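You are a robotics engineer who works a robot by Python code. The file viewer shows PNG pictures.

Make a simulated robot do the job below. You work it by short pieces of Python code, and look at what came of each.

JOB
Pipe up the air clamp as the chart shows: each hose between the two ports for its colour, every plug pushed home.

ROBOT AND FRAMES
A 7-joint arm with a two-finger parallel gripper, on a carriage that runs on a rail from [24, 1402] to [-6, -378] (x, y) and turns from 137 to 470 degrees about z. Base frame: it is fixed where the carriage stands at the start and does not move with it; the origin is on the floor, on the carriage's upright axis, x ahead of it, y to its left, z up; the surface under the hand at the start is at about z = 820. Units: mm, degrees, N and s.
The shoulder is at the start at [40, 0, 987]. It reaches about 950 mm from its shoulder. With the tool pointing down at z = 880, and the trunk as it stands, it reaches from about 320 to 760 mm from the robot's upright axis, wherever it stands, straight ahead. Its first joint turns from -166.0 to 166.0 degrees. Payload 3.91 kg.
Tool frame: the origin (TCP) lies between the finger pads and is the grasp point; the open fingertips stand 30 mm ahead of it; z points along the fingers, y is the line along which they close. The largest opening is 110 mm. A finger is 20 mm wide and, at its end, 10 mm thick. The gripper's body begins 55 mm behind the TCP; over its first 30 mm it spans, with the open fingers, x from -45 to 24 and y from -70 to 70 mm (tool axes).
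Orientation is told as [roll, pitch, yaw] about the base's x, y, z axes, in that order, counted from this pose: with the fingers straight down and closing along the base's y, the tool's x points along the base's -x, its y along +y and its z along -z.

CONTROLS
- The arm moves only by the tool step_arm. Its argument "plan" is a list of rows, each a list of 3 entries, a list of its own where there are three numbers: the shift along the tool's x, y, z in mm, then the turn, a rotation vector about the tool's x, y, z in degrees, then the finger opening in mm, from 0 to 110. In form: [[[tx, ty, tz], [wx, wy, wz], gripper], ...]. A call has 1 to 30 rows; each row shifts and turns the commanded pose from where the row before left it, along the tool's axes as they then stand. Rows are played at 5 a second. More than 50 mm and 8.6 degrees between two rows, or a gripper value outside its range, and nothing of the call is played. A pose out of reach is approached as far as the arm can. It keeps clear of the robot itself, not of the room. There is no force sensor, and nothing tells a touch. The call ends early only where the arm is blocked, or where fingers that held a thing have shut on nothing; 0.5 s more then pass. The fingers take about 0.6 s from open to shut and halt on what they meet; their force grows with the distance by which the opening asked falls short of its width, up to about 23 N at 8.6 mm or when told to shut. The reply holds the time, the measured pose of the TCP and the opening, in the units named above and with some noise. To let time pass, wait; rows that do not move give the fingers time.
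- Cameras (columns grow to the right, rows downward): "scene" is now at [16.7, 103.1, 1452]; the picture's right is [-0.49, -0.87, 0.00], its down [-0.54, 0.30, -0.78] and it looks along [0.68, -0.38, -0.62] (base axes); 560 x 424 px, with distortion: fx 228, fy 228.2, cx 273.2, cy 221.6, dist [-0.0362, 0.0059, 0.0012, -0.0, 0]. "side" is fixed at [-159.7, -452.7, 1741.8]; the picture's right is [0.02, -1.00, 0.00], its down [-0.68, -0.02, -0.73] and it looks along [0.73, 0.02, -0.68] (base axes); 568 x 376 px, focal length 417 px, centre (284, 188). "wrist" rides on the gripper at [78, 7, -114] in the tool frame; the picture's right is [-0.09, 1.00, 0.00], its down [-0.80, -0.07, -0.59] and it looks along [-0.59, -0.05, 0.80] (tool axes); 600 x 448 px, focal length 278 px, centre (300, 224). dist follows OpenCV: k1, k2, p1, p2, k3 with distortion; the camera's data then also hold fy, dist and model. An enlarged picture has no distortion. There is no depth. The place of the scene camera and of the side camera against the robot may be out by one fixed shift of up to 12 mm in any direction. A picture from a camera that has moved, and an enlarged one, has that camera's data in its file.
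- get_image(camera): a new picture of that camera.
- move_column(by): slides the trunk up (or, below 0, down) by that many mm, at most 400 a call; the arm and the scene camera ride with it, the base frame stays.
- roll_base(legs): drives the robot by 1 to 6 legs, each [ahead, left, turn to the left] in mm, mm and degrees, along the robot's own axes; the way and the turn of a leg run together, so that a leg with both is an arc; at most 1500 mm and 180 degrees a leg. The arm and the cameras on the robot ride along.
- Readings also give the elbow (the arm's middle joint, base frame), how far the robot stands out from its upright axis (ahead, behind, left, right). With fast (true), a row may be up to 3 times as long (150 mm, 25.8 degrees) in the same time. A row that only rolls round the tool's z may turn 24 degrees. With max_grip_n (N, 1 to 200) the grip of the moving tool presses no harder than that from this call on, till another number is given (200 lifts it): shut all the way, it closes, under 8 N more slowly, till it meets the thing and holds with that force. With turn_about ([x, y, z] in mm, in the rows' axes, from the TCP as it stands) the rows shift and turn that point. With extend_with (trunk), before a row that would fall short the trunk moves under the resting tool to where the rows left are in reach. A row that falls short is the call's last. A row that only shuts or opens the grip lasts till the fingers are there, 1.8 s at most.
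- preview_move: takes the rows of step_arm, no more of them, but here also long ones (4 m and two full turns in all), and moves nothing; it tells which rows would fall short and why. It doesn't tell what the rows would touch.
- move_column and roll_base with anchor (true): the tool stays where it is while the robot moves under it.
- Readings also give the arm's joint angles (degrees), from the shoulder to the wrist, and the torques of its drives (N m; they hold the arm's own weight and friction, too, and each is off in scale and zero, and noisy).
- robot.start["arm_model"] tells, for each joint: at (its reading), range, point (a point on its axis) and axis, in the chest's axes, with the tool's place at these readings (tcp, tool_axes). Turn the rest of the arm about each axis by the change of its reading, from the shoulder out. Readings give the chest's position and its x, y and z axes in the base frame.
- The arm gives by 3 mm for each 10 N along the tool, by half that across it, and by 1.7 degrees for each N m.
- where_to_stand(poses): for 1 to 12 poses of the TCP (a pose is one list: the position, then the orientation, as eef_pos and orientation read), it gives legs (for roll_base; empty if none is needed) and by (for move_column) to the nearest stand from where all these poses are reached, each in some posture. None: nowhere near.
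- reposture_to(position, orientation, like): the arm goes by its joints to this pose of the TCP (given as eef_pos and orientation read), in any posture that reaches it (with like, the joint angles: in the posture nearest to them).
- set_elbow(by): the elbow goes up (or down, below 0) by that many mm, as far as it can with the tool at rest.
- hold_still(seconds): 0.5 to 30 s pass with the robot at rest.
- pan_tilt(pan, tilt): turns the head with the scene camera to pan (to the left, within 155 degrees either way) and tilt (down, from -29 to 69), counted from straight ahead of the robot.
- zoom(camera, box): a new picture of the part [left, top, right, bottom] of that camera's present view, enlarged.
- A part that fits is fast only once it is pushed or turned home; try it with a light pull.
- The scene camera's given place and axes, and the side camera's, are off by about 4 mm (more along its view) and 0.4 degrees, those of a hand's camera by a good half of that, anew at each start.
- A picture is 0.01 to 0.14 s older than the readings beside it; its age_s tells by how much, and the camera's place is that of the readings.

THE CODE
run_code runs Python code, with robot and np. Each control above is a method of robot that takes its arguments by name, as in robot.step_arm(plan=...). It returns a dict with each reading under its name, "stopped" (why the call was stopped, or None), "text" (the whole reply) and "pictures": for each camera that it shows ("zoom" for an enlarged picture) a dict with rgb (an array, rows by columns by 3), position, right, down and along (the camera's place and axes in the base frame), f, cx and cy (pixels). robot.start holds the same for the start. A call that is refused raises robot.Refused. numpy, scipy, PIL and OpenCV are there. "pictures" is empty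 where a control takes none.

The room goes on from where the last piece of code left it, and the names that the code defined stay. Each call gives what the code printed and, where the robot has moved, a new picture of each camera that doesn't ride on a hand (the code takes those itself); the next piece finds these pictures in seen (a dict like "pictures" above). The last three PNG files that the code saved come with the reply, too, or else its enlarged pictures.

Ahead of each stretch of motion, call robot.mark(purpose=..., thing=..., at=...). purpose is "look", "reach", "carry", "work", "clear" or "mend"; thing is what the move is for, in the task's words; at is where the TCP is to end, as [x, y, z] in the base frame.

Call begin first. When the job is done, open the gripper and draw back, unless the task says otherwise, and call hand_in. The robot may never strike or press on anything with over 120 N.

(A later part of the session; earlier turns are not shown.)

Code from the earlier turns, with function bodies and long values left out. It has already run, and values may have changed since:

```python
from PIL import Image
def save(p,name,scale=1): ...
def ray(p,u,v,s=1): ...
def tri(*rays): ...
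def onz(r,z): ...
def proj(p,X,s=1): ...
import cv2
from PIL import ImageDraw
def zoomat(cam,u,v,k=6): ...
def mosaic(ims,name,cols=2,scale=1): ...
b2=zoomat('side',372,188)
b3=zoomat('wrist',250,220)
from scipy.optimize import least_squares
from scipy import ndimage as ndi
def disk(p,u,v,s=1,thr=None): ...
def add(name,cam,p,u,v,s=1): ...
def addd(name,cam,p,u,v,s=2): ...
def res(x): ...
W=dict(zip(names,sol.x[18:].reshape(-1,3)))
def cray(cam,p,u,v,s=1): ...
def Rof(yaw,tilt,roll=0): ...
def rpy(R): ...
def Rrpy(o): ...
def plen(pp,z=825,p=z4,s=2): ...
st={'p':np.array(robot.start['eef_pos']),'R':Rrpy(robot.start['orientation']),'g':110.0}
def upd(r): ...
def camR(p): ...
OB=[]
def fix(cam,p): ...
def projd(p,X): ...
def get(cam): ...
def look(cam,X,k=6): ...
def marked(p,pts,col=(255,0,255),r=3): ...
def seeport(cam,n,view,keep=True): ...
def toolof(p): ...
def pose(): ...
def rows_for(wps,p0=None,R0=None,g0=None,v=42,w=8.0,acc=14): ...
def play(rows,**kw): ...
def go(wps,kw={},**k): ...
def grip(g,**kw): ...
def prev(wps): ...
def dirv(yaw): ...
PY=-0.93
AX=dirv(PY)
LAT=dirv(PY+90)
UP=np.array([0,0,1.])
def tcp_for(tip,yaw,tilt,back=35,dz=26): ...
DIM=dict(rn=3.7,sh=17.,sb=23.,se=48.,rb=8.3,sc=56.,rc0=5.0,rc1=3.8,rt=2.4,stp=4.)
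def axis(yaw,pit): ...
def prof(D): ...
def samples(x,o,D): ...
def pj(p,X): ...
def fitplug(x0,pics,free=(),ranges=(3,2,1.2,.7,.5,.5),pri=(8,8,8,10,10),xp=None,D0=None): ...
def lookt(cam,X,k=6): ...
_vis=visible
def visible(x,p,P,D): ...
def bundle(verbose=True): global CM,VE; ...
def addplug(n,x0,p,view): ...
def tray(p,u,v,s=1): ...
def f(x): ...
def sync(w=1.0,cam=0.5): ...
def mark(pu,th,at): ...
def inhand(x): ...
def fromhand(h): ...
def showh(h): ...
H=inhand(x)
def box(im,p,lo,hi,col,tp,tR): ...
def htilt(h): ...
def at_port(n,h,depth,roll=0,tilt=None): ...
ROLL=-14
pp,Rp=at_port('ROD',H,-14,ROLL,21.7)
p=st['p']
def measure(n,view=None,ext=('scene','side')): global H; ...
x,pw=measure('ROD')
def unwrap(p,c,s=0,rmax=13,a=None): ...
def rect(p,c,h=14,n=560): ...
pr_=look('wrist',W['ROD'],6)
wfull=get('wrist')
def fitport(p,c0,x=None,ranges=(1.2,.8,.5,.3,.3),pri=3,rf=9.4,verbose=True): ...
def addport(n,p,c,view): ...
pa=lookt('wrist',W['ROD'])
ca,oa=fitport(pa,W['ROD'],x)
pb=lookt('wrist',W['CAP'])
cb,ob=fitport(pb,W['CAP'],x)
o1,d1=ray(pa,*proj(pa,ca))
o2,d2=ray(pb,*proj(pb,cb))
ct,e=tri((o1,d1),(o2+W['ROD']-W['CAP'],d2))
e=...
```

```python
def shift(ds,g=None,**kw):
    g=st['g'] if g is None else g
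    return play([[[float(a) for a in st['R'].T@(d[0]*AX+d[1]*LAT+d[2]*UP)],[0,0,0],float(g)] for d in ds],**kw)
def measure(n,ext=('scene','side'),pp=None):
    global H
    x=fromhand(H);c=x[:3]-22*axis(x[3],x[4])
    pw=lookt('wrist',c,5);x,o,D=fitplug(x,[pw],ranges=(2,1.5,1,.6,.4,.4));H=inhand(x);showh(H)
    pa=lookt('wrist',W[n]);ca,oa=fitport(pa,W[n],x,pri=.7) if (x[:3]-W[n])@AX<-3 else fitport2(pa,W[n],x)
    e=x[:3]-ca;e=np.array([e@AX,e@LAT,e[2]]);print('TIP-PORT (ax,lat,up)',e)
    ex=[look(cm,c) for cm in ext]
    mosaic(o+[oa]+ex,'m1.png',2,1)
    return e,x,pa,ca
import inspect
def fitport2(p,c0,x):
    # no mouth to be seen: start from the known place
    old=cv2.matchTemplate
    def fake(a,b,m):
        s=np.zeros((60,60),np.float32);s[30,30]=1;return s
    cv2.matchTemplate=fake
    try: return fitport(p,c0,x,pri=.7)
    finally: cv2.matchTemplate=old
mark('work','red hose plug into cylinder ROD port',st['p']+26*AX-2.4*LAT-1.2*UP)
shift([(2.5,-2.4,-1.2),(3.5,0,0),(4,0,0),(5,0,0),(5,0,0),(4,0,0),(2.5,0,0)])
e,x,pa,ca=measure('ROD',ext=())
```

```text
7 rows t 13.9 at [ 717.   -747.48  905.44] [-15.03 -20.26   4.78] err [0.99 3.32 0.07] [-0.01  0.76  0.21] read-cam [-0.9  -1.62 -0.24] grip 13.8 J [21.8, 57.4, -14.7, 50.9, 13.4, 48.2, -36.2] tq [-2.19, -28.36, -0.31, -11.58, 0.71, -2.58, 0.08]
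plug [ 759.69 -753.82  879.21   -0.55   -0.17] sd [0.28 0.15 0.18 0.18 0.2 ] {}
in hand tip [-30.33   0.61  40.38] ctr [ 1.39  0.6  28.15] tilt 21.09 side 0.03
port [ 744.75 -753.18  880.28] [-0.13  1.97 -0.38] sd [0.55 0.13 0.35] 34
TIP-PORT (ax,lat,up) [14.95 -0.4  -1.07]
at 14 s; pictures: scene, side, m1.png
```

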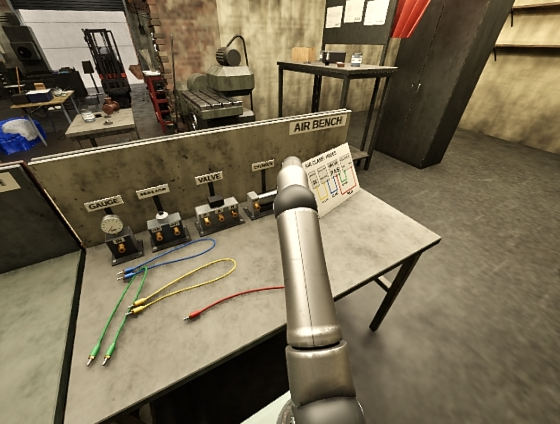

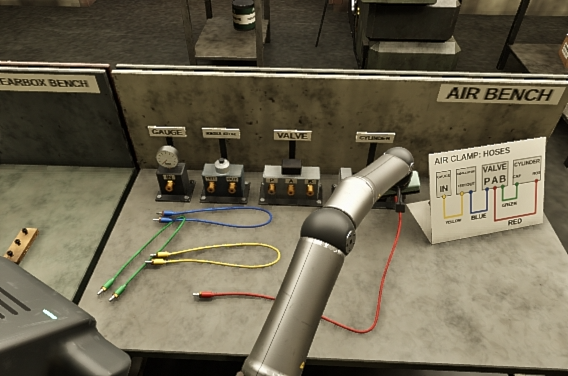

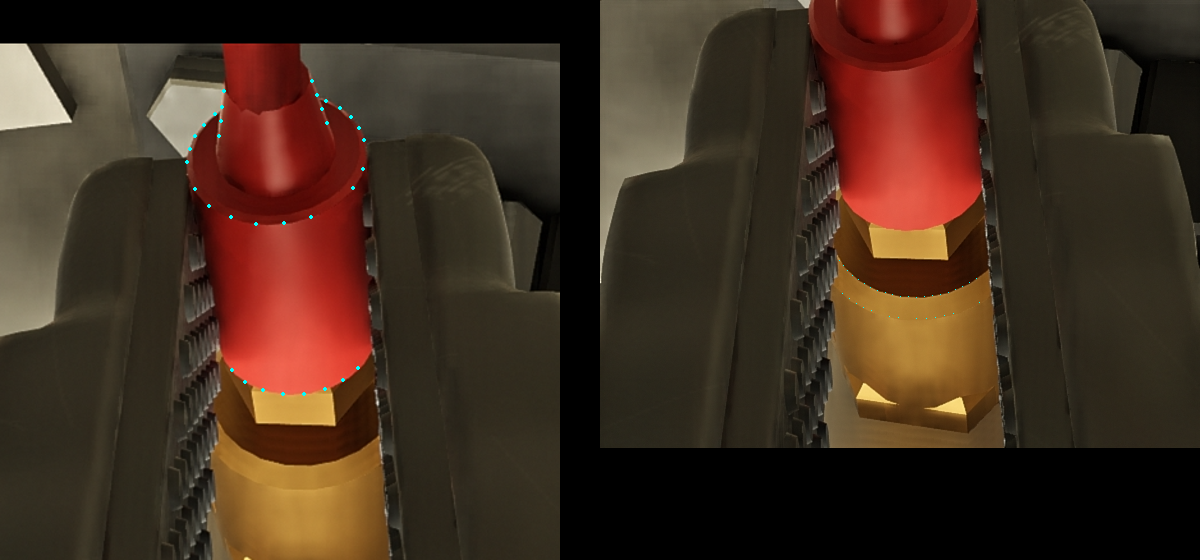

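```python
shift([(3,0,0),(3,0,0)])
e,x,pa,ca=measure('ROD',ext=())
```

```text
2 rows t 14.6 at [ 719.28 -749.81  906.41] [-14.79 -19.8    4.51] err [-2.73  1.09  1.05] [ 0.23  1.22 -0.06] read-cam [-0.78 -0.79 -0.51] grip 13.8 J [21.8, 58.3, -14.9, 48.9, 13.3, 49.6, -35.7] tq [-3.59, -29.64, 0.11, -14.29, 1.03, -4.18, 0.07]
plug [ 761.64 -756.15  879.84   -0.7    -0.65] sd [0.27 0.15 0.19 0.18 0.19] {}
in hand tip [-30.27   0.67  40.3 ] ctr [ 1.46  0.63 28.07] tilt 21.08 side 0.07
port [ 744.42 -755.5   880.96] [-0.47 -0.35  0.31] sd [0.54 0.13 0.36] 36
TIP-PORT (ax,lat,up) [17.24 -0.36 -1.12]
at 15 s; pictures: scene, side, m1.png
```

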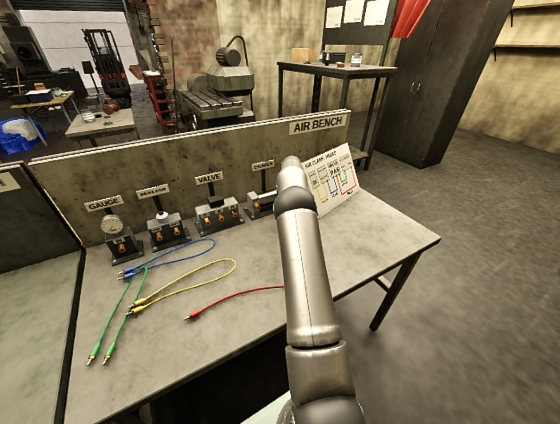

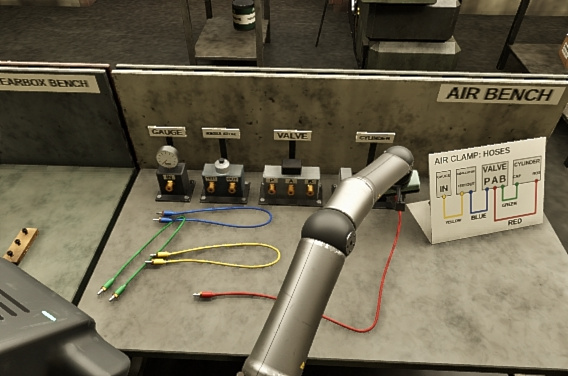

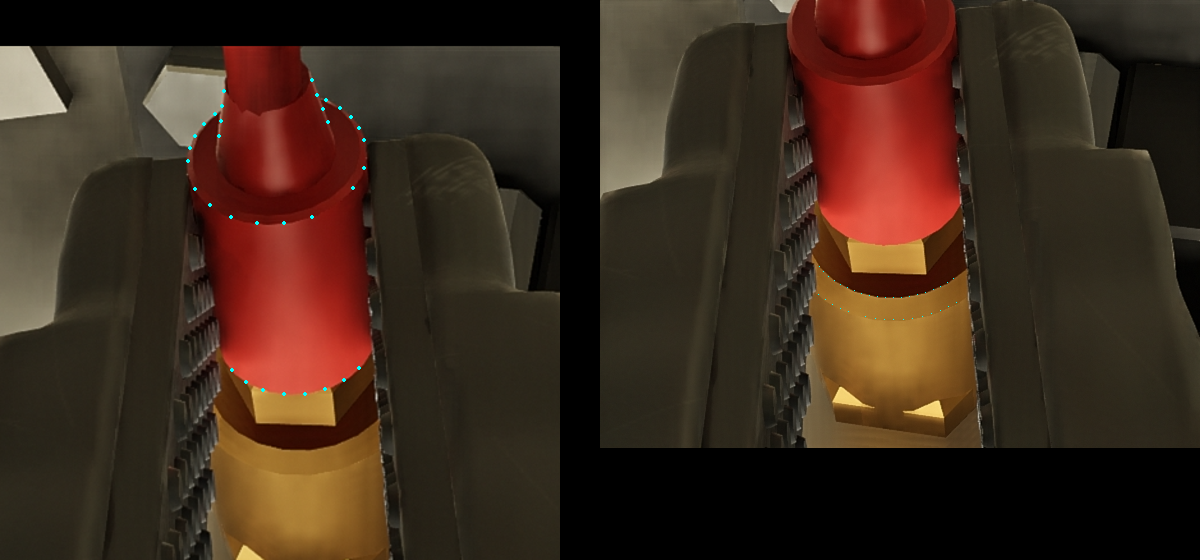

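```python
shift([(2.5,0,0)])
e,x,pa,ca=measure('ROD',ext=());print('depth',e[0]+e[2]*1.85);i1=pa
shift([(-7,0,0),(-7,0,0)])
e,x,pa,ca=measure('ROD',ext=());print('depth',e[0]+e[2]*1.85)
mosaic([i1,pa],'m1.png',2,1)
```

```text
1 rows t 15.0 at [ 719.04 -750.06  905.48] [-14.75 -19.33   4.26] err [-5.47  0.88  0.12] [ 0.27  1.7  -0.31] read-cam [-0.04 -0.44  0.52] grip 13.7 J [21.7, 58.8, -15.1, 47.8, 13.0, 50.7, -35.3] tq [-5.74, -30.76, 0.73, -15.63, 1.46, -5.26, 0.06]
plug [ 760.81 -756.5   878.96   -0.92   -0.71] sd [0.23 0.15 0.17 0.18 0.18] {}
in hand tip [-30.08   0.63  39.81] ctr [ 1.73  0.64 27.8 ] tilt 20.68 side -0.02
port [ 743.78 -755.84  879.95] [-1.11 -0.69 -0.7 ] sd [0.54 0.13 0.36] 34
TIP-PORT (ax,lat,up) [17.04 -0.38 -0.99]
depth 15.213999919546147
2 rows t 15.6 at [ 718.73 -748.67  903.9 ] [-15.32 -21.03   4.92] err [ 8.22  2.04 -1.46] [-0.3  -0.01  0.35] read-cam [-0.93 -0.83 -0.4 ] grip 13.6 J [21.8, 56.9, -14.4, 52.0, 13.6, 46.6, -36.5] tq [2.14, -29.17, -3.12, -7.9, -0.41, 0.82, -0.08]
plug [ 763.45 -755.12  878.83    0.39    4.46] sd [0.25 0.15 0.17 0.19 0.21] {}
in hand tip [-32.07   0.46  40.51] ctr [ 0.42  0.49 30.49] tilt 17.15 side -0.05
port [ 744.17 -754.53  879.61] [-0.71  0.63 -1.04] sd [0.56 0.14 0.36] 26
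TIP-PORT (ax,lat,up) [19.28 -0.28 -0.78]
depth 17.835733555951208
at 16 s; pictures: scene, side, m1.png
```

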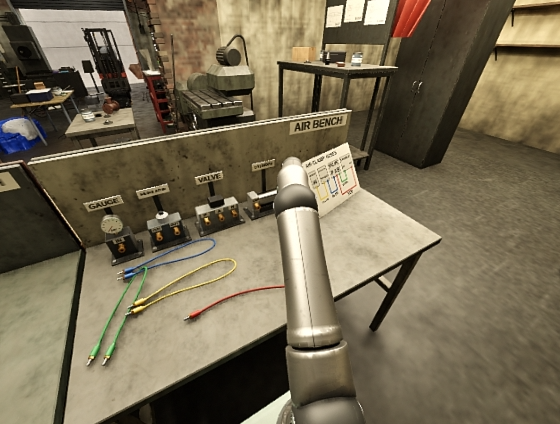

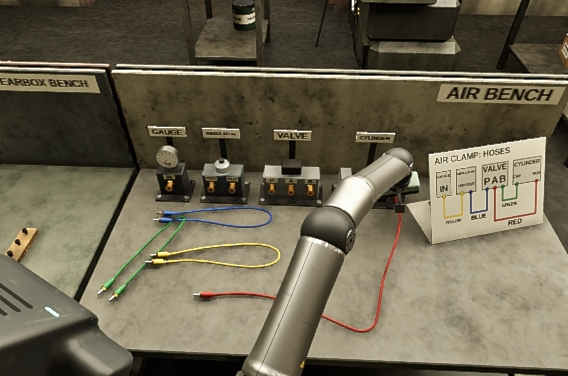

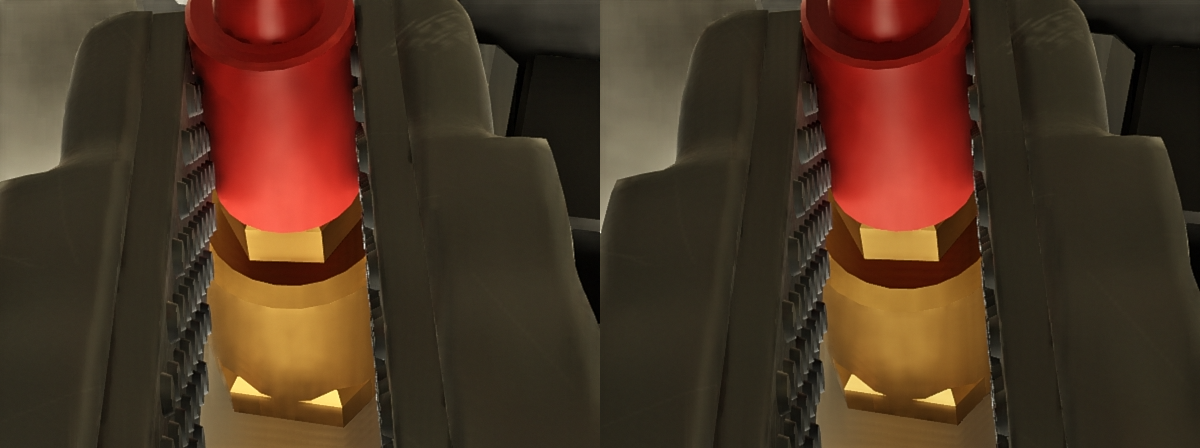

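```python
COL={'r':lambda h,s,v:((h<6)|(h>172))&(s>130)&(v>70),'g':lambda h,s,v:(h>45)&(h<85)&(s>70)&(v>70),'b':lambda h,s,v:(h>95)&(h<125)&(s>80)&(v>70),'y':lambda h,s,v:(h>21)&(h<35)&(s>110)&(v>130)}
def cmask(p,k):
    hsv=cv2.cvtColor(p['rgb'],cv2.COLOR_RGB2HSV).astype(int);return ndi.binary_fill_holes(COL[k](hsv[...,0],hsv[...,1],hsv[...,2]))
def rough(p,k,near,z=828.2,rad=25):
    m=cmask(p,k);s=p['f']/((np.array(near)-p['position'])@p['along']);dt=ndi.distance_transform_edt(m)
    lab,n=ndi.label(dt>4.6*s);cs=[onz(ray(p,c[1],c[0]),z) for c in ndi.center_of_mass(lab>0,lab,range(1,n+1))]
    c=min(cs,key=lambda c:np.linalg.norm(c-near));best=None
    for yaw in range(-180,180,2):
        a=dirv(yaw);l=dirv(yaw+90)
        I=[c-t*a for t in range(12,30,2)]+[c+t*a+sg*6*l for t in(-9,-5,5,9) for sg in(1,-1)];O=[c+t*a for t in(22,26,30)]+[c+t*a+sg*11*l for t in(-9,9) for sg in(1,-1)]
        f=lambda P:ndi.map_coordinates(np.minimum(dt,2*s),pj(p,np.array(P))[:,::-1].T,order=1).sum()
        sc=f(I)-f(O)
        if best is None or sc>best[0]: best=(sc,yaw)
    return np.r_[c+34*dirv(best[1]),best[1],0]
def ctr(x): return x[:3]-34*axis(x[3],x[4])
c=onz(ray(get('side'),204,295),828)
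pa=look('scene',c);pb=look('side',c);x0=rough(pa,'r',c);print(x0,rough(pb,'r',c))
xp,o,D=fitplug(x0,[pa,pb],pri=(5,5,2,10,2));print(ctr(xp));mosaic(o,'m1.png',2,.7)
```

```text
[ 414.69 -201.92  828.2   102.      0.  ] [ 415.   -202.28  828.2   102.      0.  ]
plug [ 421.79 -201.15  830.17   94.01    2.01] sd [0.52 0.14 0.76 0.65 0.9 ] {}
[ 424.16 -235.05  828.98]
at 16 s; pictures: m1.png
```

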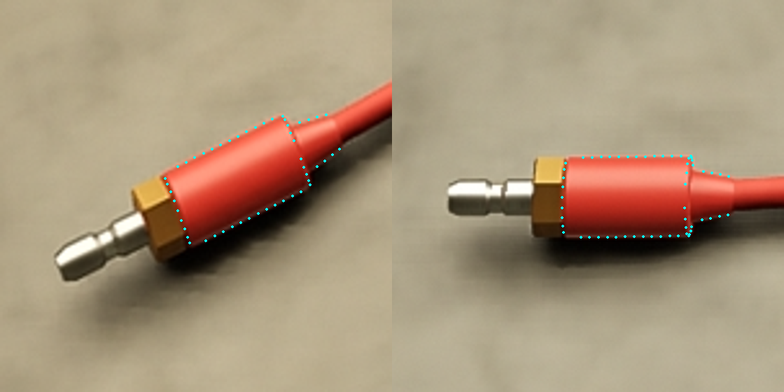

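```python
TL=16
mark('clear','red hose plug in ROD port',st['p']-50*st['R'][:,2])
grip(38);sync()
pa=lookt('wrist',W['ROD']-12*AX)
pg,Rg=tcp_for(ctr(xp),xp[3],TL,back=-1,dz=26.5)
mark('reach','second red hose plug',pg)
go([(st['p']-55*st['R'][:,2]-10*AX,st['R'],38),(np.array([520,-450,965]),Rof(55,18,-3),38),(pg-45*Rg[:,2],Rg,38)])
def relook(x0,k=None,ext=('scene','side'),pri=(3,3,.7,5,1.5)):
    c=ctr(x0);pw=lookt('wrist',c,5)
    x,o,D=fitplug(x0,[pw],pri=pri,ranges=(2.5,1.5,1,.7,.5,.5));print('ctr',ctr(x))
    mosaic(o+[get('wrist')]+[look(cm,c) for cm in ext],'m1.png',2,1);return x
xq=relook(xp,ext=())
mosaic([pa,look('side',W['ROD']-20*AX)],'m2.png',2,1)
```

```text
1 rows t 16.3 at [ 715.08 -750.23  905.61] [-15.33 -21.08   4.9 ] err [4.57 0.48 0.24] [-0.31 -0.06  0.33] read-cam [-0.28  0.13 -0.11] grip 37.5 J [21.9, 56.3, -14.3, 53.1, 13.6, 46.1, -36.8] tq [0.03, -26.96, -2.05, -8.92, -0.07, -0.35, 0.02]
18 rows t 20.2 at [ 427.16 -253.8   899.17] [  0.01 -16.18  93.72] err [ 1.69 -0.08  1.46] [ 0.01 -0.18 -0.29] read-cam [-1.26  1.   -0.37] grip 37.5 J [11.8, 16.5, 24.1, 123.7, 14.6, 40.1, -94.0] tq [0.56, -13.7, 1.07, -6.35, 0.34, 0.18, -0.01]
plug [ 421.29 -201.94  831.35   95.95    4.74] sd [0.08 0.21 0.25 0.12 0.31] {}
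ctr [ 424.8  -235.64  828.54]
at 20 s; pictures: scene, side, m1.png, m2.png
```

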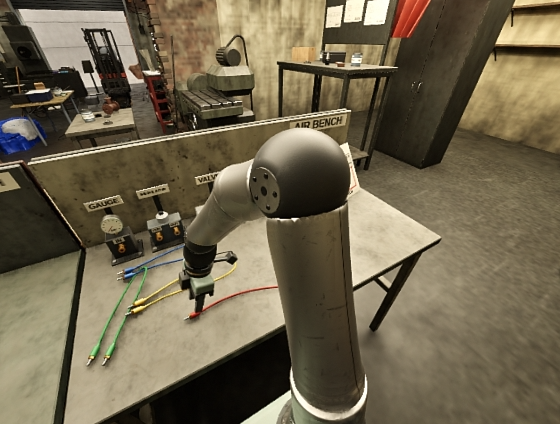

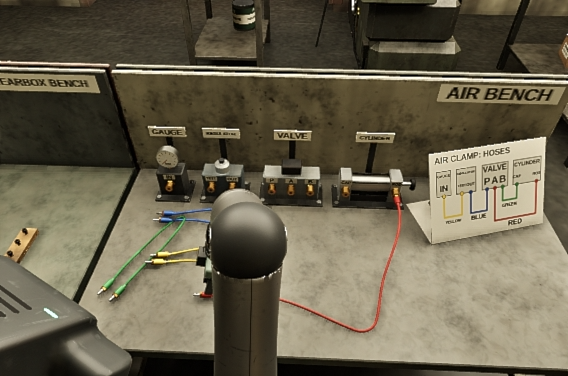

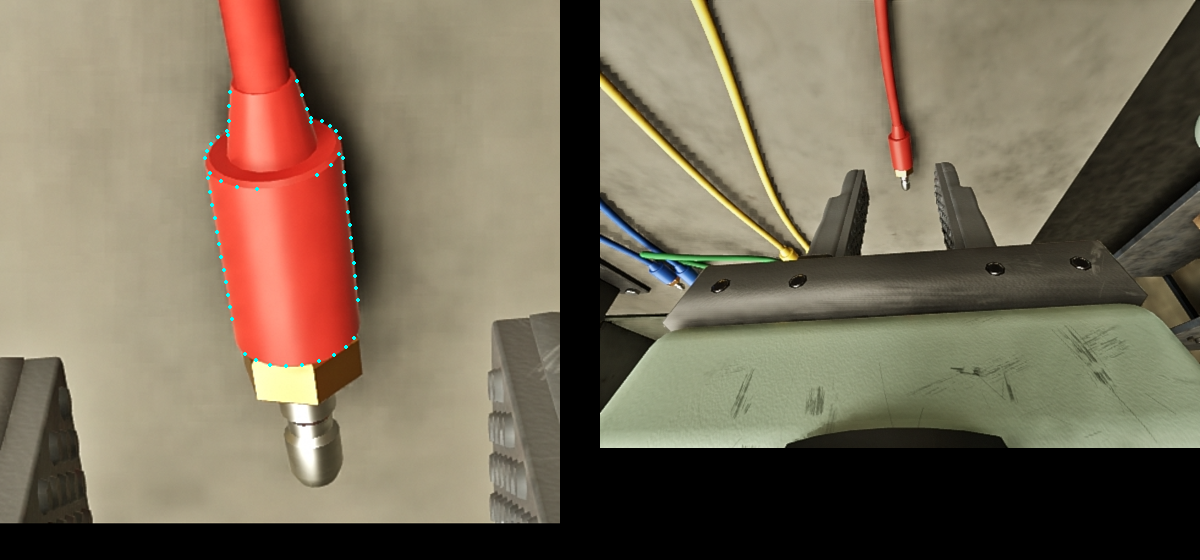

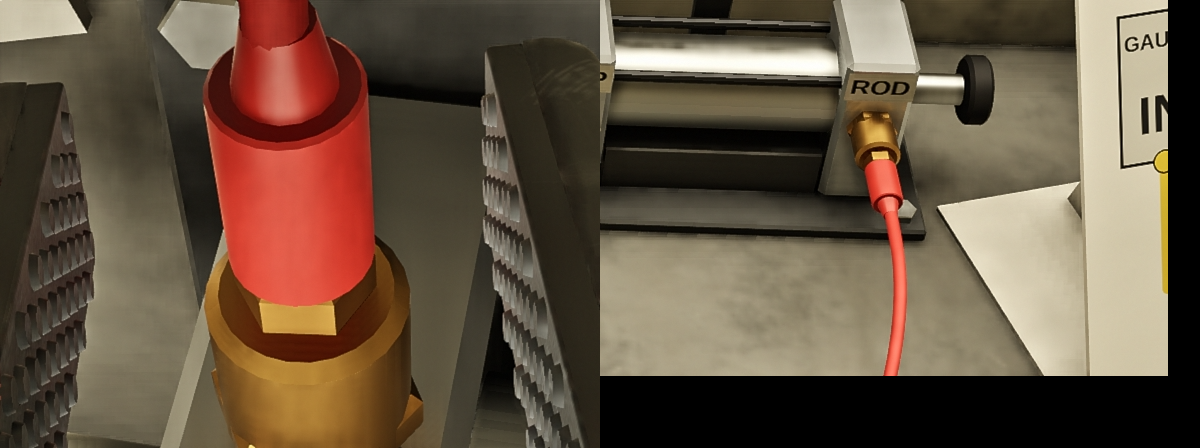

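```python
def samples(x,o,D):
    tip=x[:3];a=axis(x[3],x[4]);w=o-tip;e1=w-(w@a)*a;dd=np.linalg.norm(e1);e1/=dd;e2=np.cross(a,e1);so=-(w@a)
    P=[];T=[];K=[]
    def side(s0,r0,s1,r1,fr,k):
        m=(r1-r0)/(s1-s0);c=np.clip((r0+m*(so-s0))/dd,-.95,.95)
        for sg in(1,-1):
            n=c*e1+sg*np.sqrt(1-c*c)*e2
            for f in fr: P.append(tip-a*(s0+f*(s1-s0))+n*(r0+f*(r1-r0)));T.append(-a+n*m);K.append(k)
    def circ(s,r,angs,k):
        for t in np.radians(angs): P.append(tip-a*s+r*(np.cos(t)*e1+np.sin(t)*e2));T.append(-np.sin(t)*e1+np.cos(t)*e2);K.append(k)
    pf=prof(D)
    side(*pf[3],np.linspace(.08,.97,14),'b');side(46,D['rc0'],54,D['rc1'],[.3,.5,.7,.9],'c')
    circ(D['sb'],D['rb'],np.linspace(-70,70,15),'f')
    if D.get('mode',so>90)==False: circ(D['se'],D['rb'],np.linspace(-70,70,11),'r')
    else:
        circ(D['se'],D['rb'],np.linspace(95,265,26),'r');circ(46,D['rk'],np.linspace(-75,75,13),'k')
    return np.array(P),np.array(T),np.array(K)
def fitplug(x0,pics,free=(),ranges=(3,2,1.2,.7,.5,.5),pri=(8,8,8,10,10),xp=None,D0=None):
    D=dict(D0 or DIM);x=np.array(x0,float);xp=np.array(x0 if xp is None else xp,float)
    ims=[cv2.GaussianBlur(cv2.cvtColor(p['rgb'],cv2.COLOR_RGB2LAB).astype(np.float32)*np.float32([.6,1.5,1.5]),(0,0),0.9) for p in pics]
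    modes=[bool(-(p['position']-x[:3])@axis(x[3],x[4])>90) for p in pics]
    for rg in ranges:
        M=[]
        for p,im,md in zip(pics,ims,modes):
            P,T,K=samples(x,p['position'],dict(D,mode=md));vis=_vis(x,p,P,D);uv=pj(p,P);t=pj(p,P+.1*T)-uv;t/=np.linalg.norm(t,axis=1)[:,None];n=np.c_[-t[:,1],t[:,0]]
            sc=p['f']/((x[:3]-p['position'])@p['along']);h=max(2.,rg*sc);k=np.arange(-h-1,h+1.01,.25)
            n*=np.sign(((uv-pj(p,x[:3]-46*axis(x[3],x[4])))*n).sum(1))[:,None]
            pr=0
            for j in(-1,0,1):
                q=uv[:,None]+n[:,None]*k[None,:,None]+j*t[:,None];pr=pr+cv2.remap(im,q[...,0].astype(np.float32),q[...,1].astype(np.float32),cv2.INTER_CUBIC)/3
            df=pr[:,4:]-pr[:,:-4];g=np.linalg.norm(df,axis=2);g[(K=='k')[:,None]&(df[...,0]>0)]=0
            kk=k[2:-2];b=(g*np.exp(-.5*(kk/(1.3*h))**2)).argmax(1)
            Hh,Wd=im.shape[:2];ok=vis&(g.max(1)>2)&(uv.min(1)>h)&(uv[:,0]<Wd-h)&(uv[:,1]<Hh-h)
            M.append((ok,uv+n*kk[b][:,None],n,sc))
        def f(y):
            D2=dict(D);D2.update(zip(free,y[5:]));r=[(np.r_[ctr(y),y[3:5]]-np.r_[ctr(xp),xp[3:5]])/np.array(pri),(y[5:]-np.array([DIM[k] for k in free]))/.5]
            for p,(ok,q,n,sc),md in zip(pics,M,modes):
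                e=((pj(p,samples(y[:5],p['position'],dict(D2,mode=md))[0])-q)*n).sum(1)[ok];c=max(.5,rg*sc*.2)
                r.append(np.sign(e)*np.sqrt(np.log1p((e/c)**2))*c/.7)
            return np.concatenate(r)
        s=least_squares(f,np.r_[x,[D[k] for k in free]],max_nfev=15);x=s.x[:5];D.update(zip(free,s.x[5:]))
    sd=np.sqrt(np.diag(np.linalg.inv(s.jac.T@s.jac)));out=[]
    for p,(ok,q,n,sc),md in zip(pics,M,modes):
        uv=pj(p,samples(x,p['position'],dict(D,mode=md))[0]);al=np.r_[uv,pj(p,x[:3])];c=(al.min(0)+al.max(0))/2;h=int(max(al.max(0)-al.min(0))*.7);l,t=int(c[0])-h,int(c[1])-h;S=448/(2*h)
        im=Image.fromarray(p['rgb']).crop((l,t,l+2*h,t+2*h)).resize((448,448),Image.BICUBIC);Dr=ImageDraw.Draw(im)
        for (u,v),k in zip((al-[l,t]+.5)*S-.5,np.r_[ok,True]):
            if k: Dr.ellipse([u-1,v-1,u+1,v+1],fill=(255,0,255) if k is None else (0,255,255))
        out.append(im)
    print('plug',x,'sd',sd[:5],'cost',round(s.cost,1),[int(m[0].sum()) for m in M],{k:round(float(D[k]),2) for k in free})
    return x,out,D
DIM.update(rk=5.0,se=45.4,sb=22.5,rc0=5.0)
FR=('sb','se','rk','rc0','rc1','rb')
x,o1,D=fitplug([*(W['ROD']+16*AX),PY,0],[pa],free=FR,pri=(.6,.6,.6,.5,.5))
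pw=lookt('wrist',ctr(xp),5);x0=np.r_[np.array([424.8,-235.5,828.2])+34*dirv(95.5),95.5,0]
x,o2,D=fitplug(x0,[pw],free=FR,pri=(2,2,.6,3,.3))
fitplug([*(W['ROD']+16*AX),PY,0],[pa]);fitplug(x0,[pw]);fitport2(pa,W['ROD'],np.r_[W['ROD']+16*AX,PY,0])
mosaic(o1+o2,'m1.png',2,1.3)
```

```text
plug [ 759.86 -755.75  880.04   -0.8     0.51] sd [0.44 0.15 0.46 0.13 0.38] cost 16.2 [80] {'sb': 22.2, 'se': 45.15, 'rk': 4.91, 'rc0': 5.11, 'rc1': 3.27, 'rb': 7.49}
plug [ 421.46 -202.02  828.44   95.69    0.16] sd [0.07 0.49 0.6  0.1  0.29] cost 7.3 [70] {'sb': 21.67, 'se': 45.38, 'rk': 4.22, 'rc0': 5.13, 'rc1': 3.57, 'rb': 7.53}
plug [ 760.46 -755.68  880.31   -0.49    1.52] sd [0.15 0.05 0.1  0.08 0.13] cost 14.8 [80] {}
plug [ 421.27 -202.62  832.99   96.01    6.08] sd [0.07 0.18 0.21 0.11 0.28] cost 6.9 [75] {}
port [ 745.55 -755.66  879.4 ] [ 0.66 -0.51 -1.25] sd [0.26 0.05 0.16] 76
at 20 s; pictures: m1.png
```

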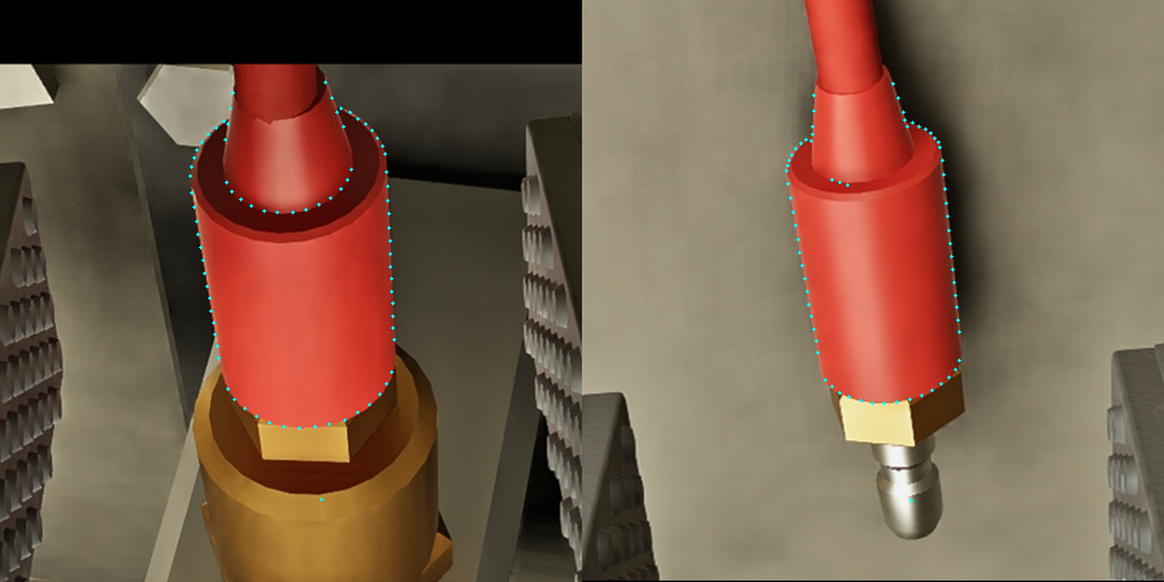

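```python
DIM.update(rk=4.95,se=45.3,sb=22.3,rc0=5.1,rc1=3.4)
xq,o,D=fitplug(x0,[pw,look('scene',ctr(x0)),pb],pri=(3,3,3,10,10));print(ctr(xq))
mosaic(o,'m1.png',3,1)
```

```text
plug [ 421.28 -201.61  831.44   95.99    5.8 ] sd [0.07 0.06 0.15 0.11 0.23] cost 41.8 [75, 49, 77] {}
[ 424.81 -235.25  828.  ]
at 20 s; pictures: m1.png
```

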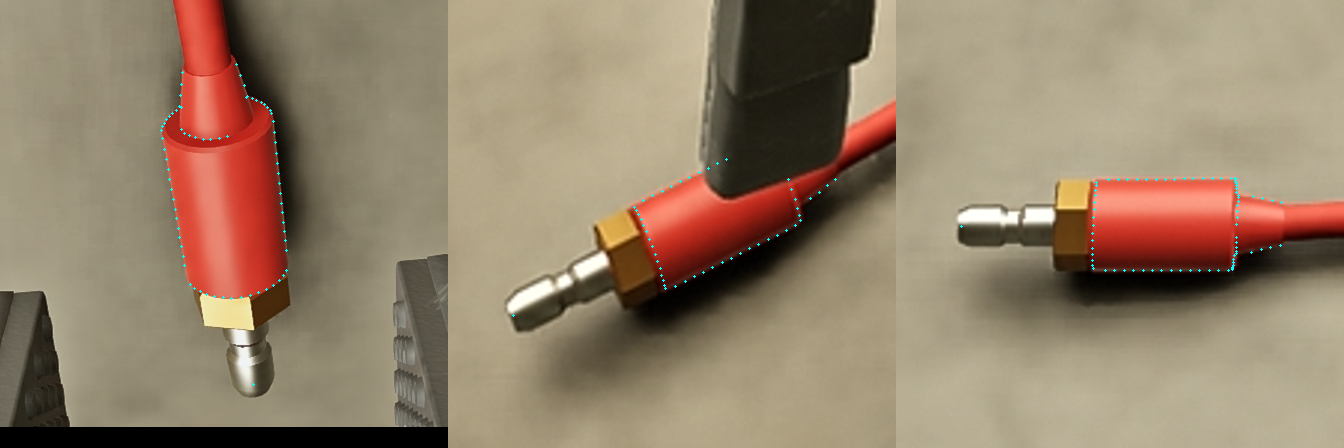

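```python
def pick(x,tilt,op=36,zc=821.0):
    global H
    sync(cam=.8)
    c=ctr(x);dz=30.3-(c[2]-zc-10*np.sin(np.radians(tilt)))/np.cos(np.radians(tilt));dz=max(dz,23)
    pg,Rg=tcp_for(c,x[3],tilt,back=-.5,dz=dz)
    go([(pg,Rg,op)],v=25,acc=12);r=grip(0)
    x2,o,D=fitplug(x,[lookt('wrist',c,5)],pri=(2,2,1,5,3));H=inhand(x2);showh(H)
    mosaic(o,'m0.png',1,1)
    assert 12<r['gripper_width']<17
pick(xq,20)
pp,Rp=at_port('A',H,-15)
mark('carry','red hose plug to valve port A',pp)
go([(st['p']+[5,-12,60],st['R'],0),(np.array([540,-370,950]),Rof(45,17),0),(pp+[-40,4,10],Rof(3,htilt(H)),0),(pp,Rp,0)],v=38)
e,x,pa,ca=measure('A')
```

```text
4 rows t 21.5 at [ 423.58 -242.3   852.96] [  0.19 -19.87  95.76] err [-2.12  1.47  0.07] [ 0.19  0.13 -0.23] read-cam [ 1.32 -0.3  -0.76] grip 37.5 J [11.7, 23.2, 24.1, 125.3, 19.4, 33.6, -101.9] tq [0.19, -15.23, 1.72, -5.3, 0.26, 0.1, 0.03]
1 rows t 22.0 at [ 423.46 -242.3   853.06] [  0.19 -19.87  95.76] err [-2.25  1.47  0.17] [ 0.19  0.13 -0.23] read-cam [ 1.34 -0.3  -0.86] grip 13.8 J [11.7, 23.2, 24.1, 125.3, 19.4, 33.6, -101.9] tq [0.07, -14.97, 1.43, -5.63, 0.2, 0.14, 0.06]
plug [ 418.59 -206.18  830.47   95.94   -4.2 ] sd [0.11 0.32 0.18 0.17 0.26] cost 73.7 [60] {}
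in hand tip [-26.57   1.1   33.63] ctr [ 4.47  1.05 19.77] tilt 24.07 side 0.09
18 rows t 26.1 at [ 698.35 -438.8   901.54] [ -0.02 -24.09  -0.52] err [1.44 1.73 1.01] [-0.02 -0.02  0.41] read-cam [ 0.15  0.7  -1.44] grip 13.8 J [0.4, 38.7, -8.1, 86.1, 13.6, 32.2, -15.5] tq [-0.34, -22.54, -1.31, -8.4, 0.01, -0.34, 0.07]
plug [ 741.37 -438.12  884.09    0.38   12.44] sd [0.21 0.13 0.15 0.18 0.24] cost 16.5 [50] {}
in hand tip [-32.14   1.08  33.48] ctr [ 1.16  0.56 26.62] tilt 11.64 side 0.88
port [ 750.07 -440.47  880.85] [ 0.16 -0.18  0.2 ] sd [0.48 0.05 0.23] 58
TIP-PORT (ax,lat,up) [-8.74  2.21  3.23]
at 26 s; pictures: scene, side, m0.png, m1.png
```

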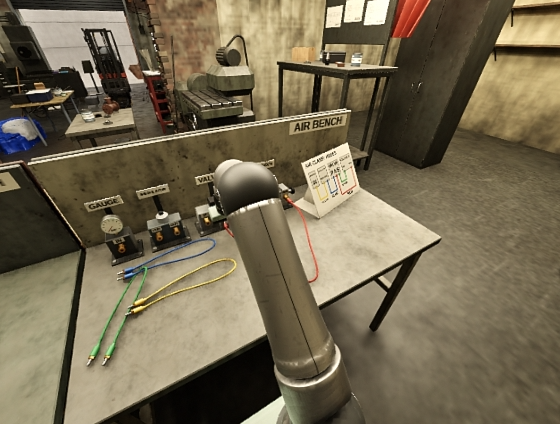

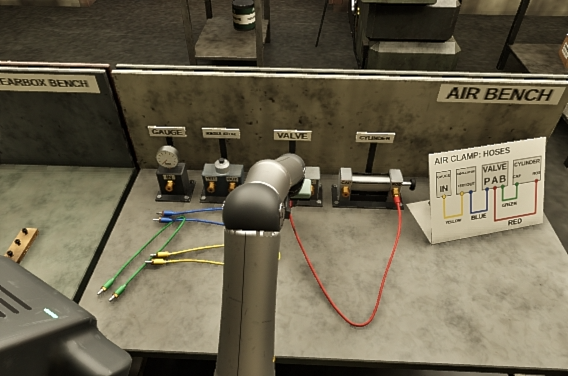

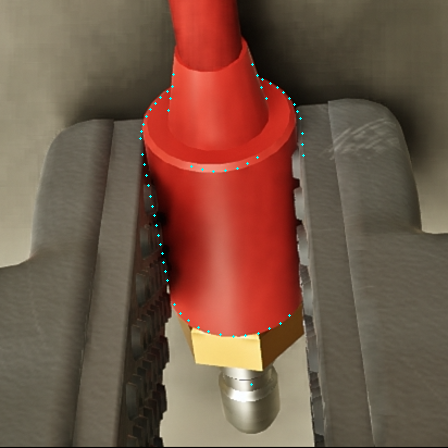

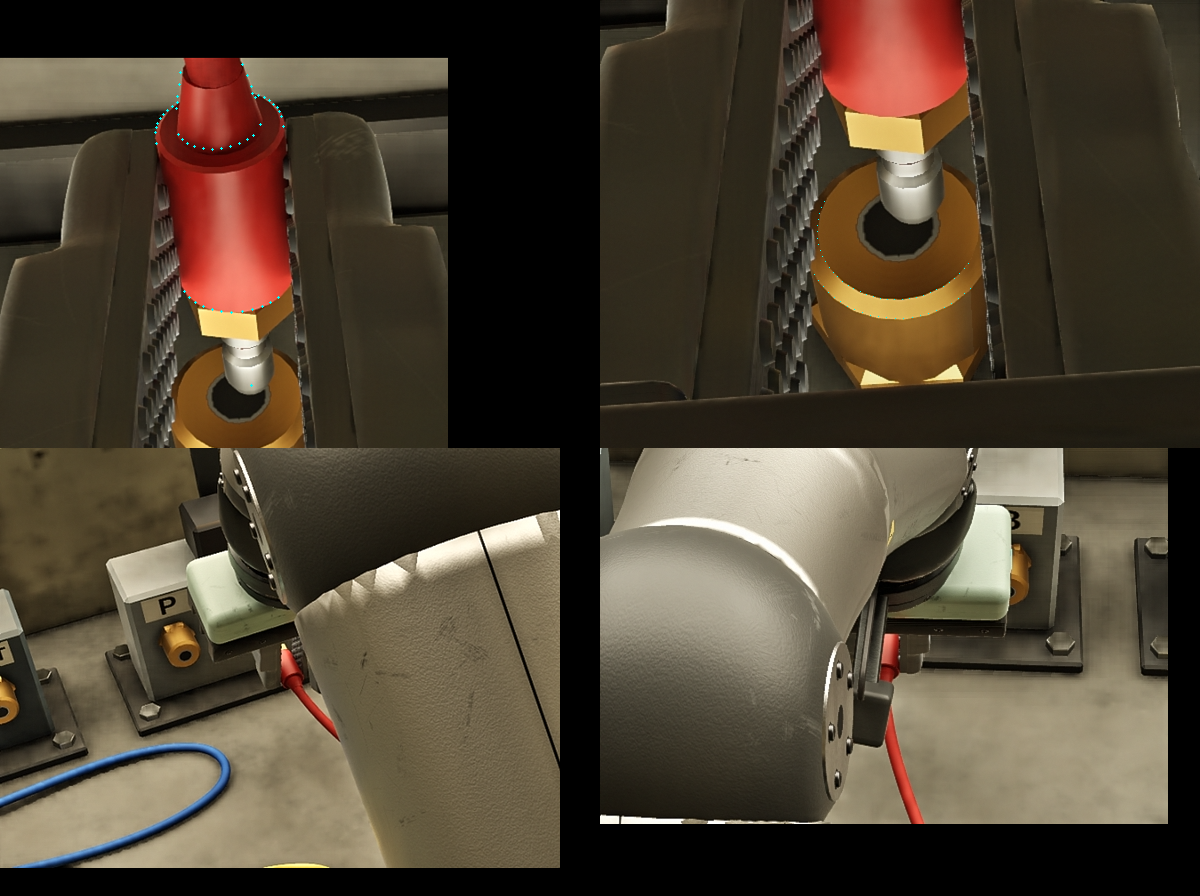

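```python
_samples=samples
def samples(x,o,D):
    P,T,K=_samples(x,o,D)
    if not(D.get('mode') and D.get('nip',1)): return P,T,K
    tip=x[:3];a=axis(x[3],x[4]);w=o-tip;e1=w-(w@a)*a;e1/=np.linalg.norm(e1);e2=np.cross(a,e1)
    t=np.radians(np.linspace(-45,45,9))[:,None]
    P1=tip+D['rt']*(np.cos(t)*e1+np.sin(t)*e2);T1=-np.sin(t)*e1+np.cos(t)*e2
    P2=np.array([tip-a*s+sg*D['rn']*e2 for s in(3.5,4.5,5.5,6.5,7.5) for sg in(1,-1)]);T2=np.tile(-a,(10,1))
    return np.r_[P,P1,P2],np.r_[T,T1,T2],np.r_[K,['n']*19]
xt,o1,D=fitplug(xq,[pw],free=('rt','rn'),pri=(.3,.3,.2,.2,.2),ranges=(.8,.5,.4))
DIM['rt']=D['rt']
pw2=lookt('wrist',x[:3]-22*axis(x[3],x[4]),4.5)
x2,o2,D=fitplug(x,[pw2],ranges=(.8,.5,.4,.3));showh(inhand(x2))
ps=lookt('scene',ctr(x));pd=lookt('side',ctr(x))
mosaic(o1+o2,'m1.png',2,1.5)
```

```text
plug [ 421.29 -201.87  831.77   95.99    5.86] sd [0.04 0.11 0.16 0.06 0.16] cost 12.8 [94] {'rt': 2.88, 'rn': 3.48}
plug [ 740.62 -438.23  883.33    0.11    9.67] sd [0.25 0.05 0.14 0.07 0.18] cost 17.0 [68] {}
in hand tip [-31.15   0.96  33.86] ctr [ 1.78  0.59 25.4 ] tilt 14.42 side 0.63
at 26 s; pictures: m1.png
```

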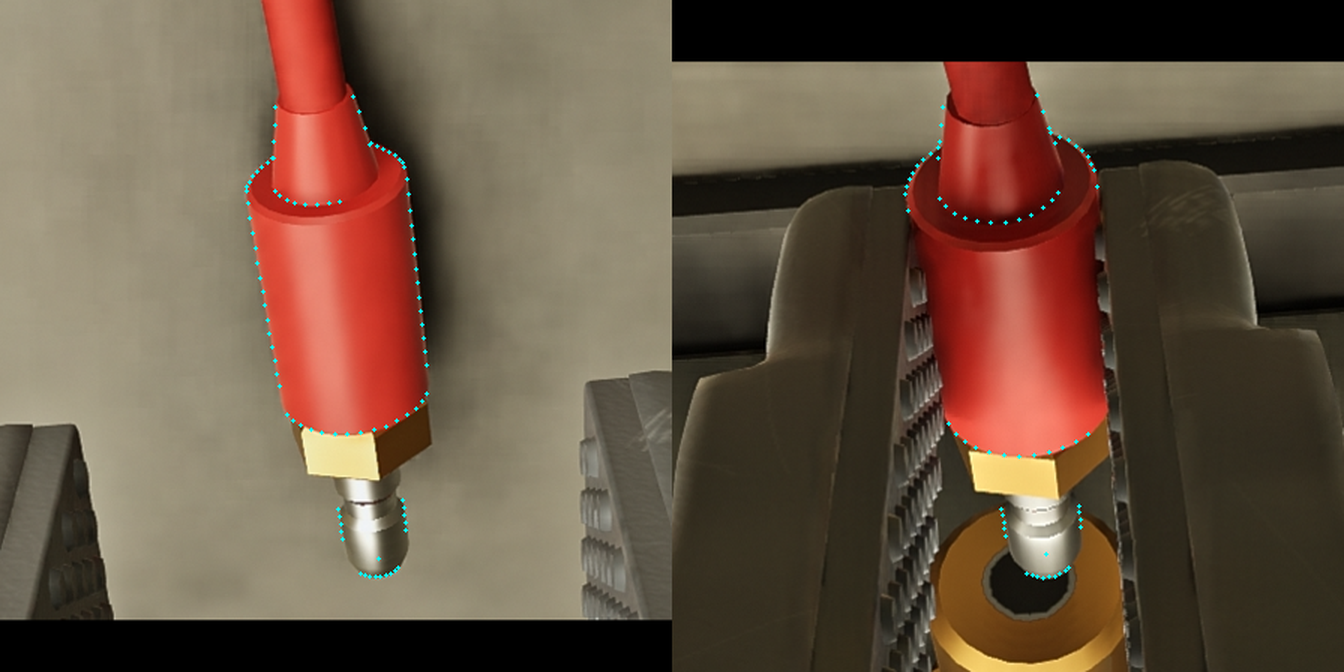

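```python
DIM['rn']=3.5
def measure(n,ext=()):
    global H
    x=fromhand(H);c=x[:3]-24*axis(x[3],x[4]);out=(x[:3]-W[n])@AX<-1
    pw=lookt('wrist',c,4.5);x,o,D=fitplug(x,[pw],pri=(.7,.7,.7,1,1) if out else (.3,.3,.3,.5,.3),ranges=(1,.8,.6,.4,.3),D0=dict(DIM,nip=int(out)));H=inhand(x);showh(H)
    pa=lookt('wrist',W[n]);ca,oa=fitport(pa,W[n],x,pri=.7) if (x[:3]-W[n])@AX<-6 else fitport2(pa,W[n],x)
    e=x[:3]-ca;e=np.array([e@AX,e@LAT,e[2]]);print('TIP-PORT (ax,lat,up)',e,'depth',round(e[0]+e[2]/np.tan(np.radians(50-htilt(H))),1))
    mosaic(o+[oa]+[look(cm,c) for cm in ext],'m1.png',2,1)
    return e,x,pa,ca
def aligned(x,ca,depth,roll=0):
    sync(cam=1.0);h=inhand(x);R=Rof(PY-0.5*np.degrees(np.arcsin(h[1][1])),htilt(h),roll)
    return ca+depth*AX-R@h[0],R
H=inhand(x2)
p1,R1=aligned(x2,ca,-4)
go([(p1,R1,0)],v=25,w=5)
e,x,pa,ca=measure('A')
```

```text
4 rows t 27.2 at [ 705.63 -440.34  904.89] [ -0.23 -14.71  -1.53] err [-1.83  0.19 -1.  ] [-0.23 -0.29 -0.29] read-cam [ 0.17 -0.06 -0.69] grip 13.8 J [-0.8, 43.5, -10.6, 74.8, 11.4, 48.1, -11.4] tq [0.22, -24.68, -0.83, -7.95, 0.15, -0.31, 0.01]
plug [ 744.57 -440.63  879.86   -1.07    0.27] sd [0.18 0.04 0.14 0.06 0.14] cost 11.0 [68] {}
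in hand tip [-31.31   0.88  34.09] ctr [ 1.62  0.58 25.61] tilt 14.44 side 0.52
port [ 750.01 -440.17  880.76] [0.1  0.12 0.11] sd [0.49 0.06 0.35] 49
TIP-PORT (ax,lat,up) [-5.43 -0.55 -0.9 ] depth -6.7
at 27 s; pictures: scene, side, m1.png
```

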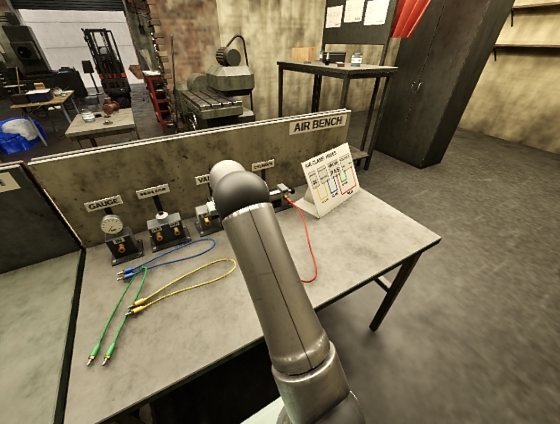

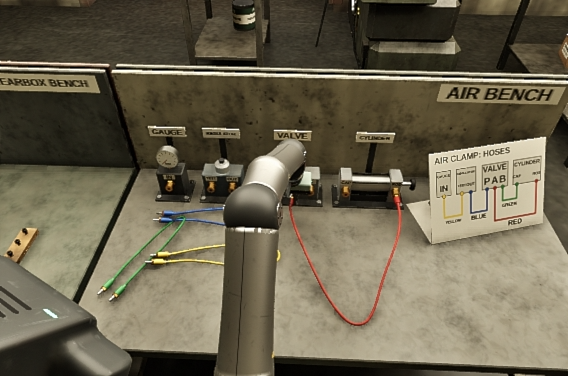

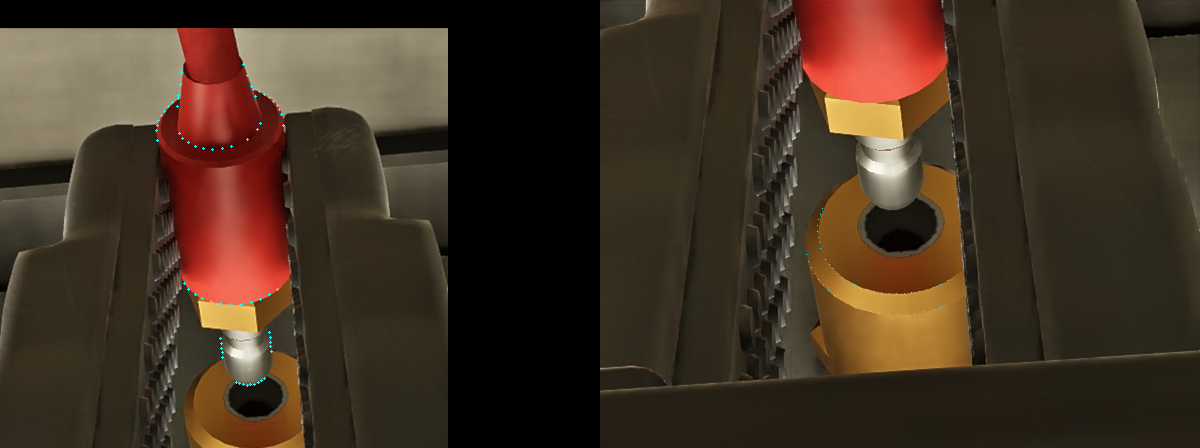

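```python
def push(n,e,thing,extra=9.5):
    L=-e[0];tot=L+16+extra
    mark('work',thing,st['p']+(L+16)*AX-e[1]*LAT-e[2]*UP)
    a=max(L-1.5,1)
    ds=[(a*.5,-e[1],-e[2]),(a*.5,0,0)];rest=tot-a
    ds+=[(rest*f,0,0) for f in(.15,.2,.2,.2,.15,.1)]
    shift(ds)
    e1,x,pa,ca=measure(n);return pa,e1
def pull(n,d=12.5):
    shift([(-d*.6,0,0),(-d*.4,0,0)])
    e1,x,pa,ca=measure(n);return pa,e1
def dep(e): return e[0]+e[2]/np.tan(np.radians(50-htilt(H)))
i1,e1=push('A',e,'red hose plug into valve port A')
if dep(e1)>14.3:
    i2,e2=pull('A');mosaic([i1,i2],'m1.png',2,1)
```

```text
8 rows t 29.1 at [ 727.87 -439.38  905.84] [ -0.03 -12.91  -1.48] err [-10.53   1.09  -0.95] [-0.03  1.51 -0.24] read-cam [ 0.33 -1.62 -0.34] grip 13.9 J [-0.2, 48.5, -10.6, 65.3, 11.1, 54.4, -10.2] tq [0.27, -27.03, -1.36, -15.86, 0.51, -5.44, 0.1]
plug [ 765.44 -439.64  879.98   -1.28   -1.06] sd [0.14 0.12 0.16 0.15 0.22] cost 10.3 [48] {}
in hand tip [-30.84   0.73  33.6 ] ctr [ 2.15  0.6  25.4 ] tilt 13.97 side 0.21
port [ 749.27 -439.2   880.62] [-0.64  1.08 -0.04] sd [0.49 0.06 0.44] 36
TIP-PORT (ax,lat,up) [16.17 -0.18 -0.64] depth 15.3
2 rows t 29.7 at [ 726.51 -439.44  903.75] [ -0.13 -14.64  -1.59] err [ 0.62  0.83 -3.05] [-0.13 -0.21 -0.35] read-cam [-0.21 -1.16  1.95] grip 13.7 J [-0.5, 46.8, -10.5, 68.5, 11.2, 50.9, -10.5] tq [0.93, -26.66, -1.52, -6.13, -0.15, 1.71, 0.05]
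plug [ 764.64 -439.79  879.27   -1.33    0.89] sd [0.14 0.12 0.16 0.16 0.21] cost 6.5 [48] {}
in hand tip [-30.71   0.79  33.31] ctr [ 2.32  0.62 25.23] tilt 13.74 side 0.29
port [ 749.48 -441.88  880.33] [-0.43 -1.6  -0.33] sd [0.54 0.1  0.44] 15
TIP-PORT (ax,lat,up) [15.13  2.34 -1.05] depth 13.7
at 30 s; pictures: scene, side, m1.png
```

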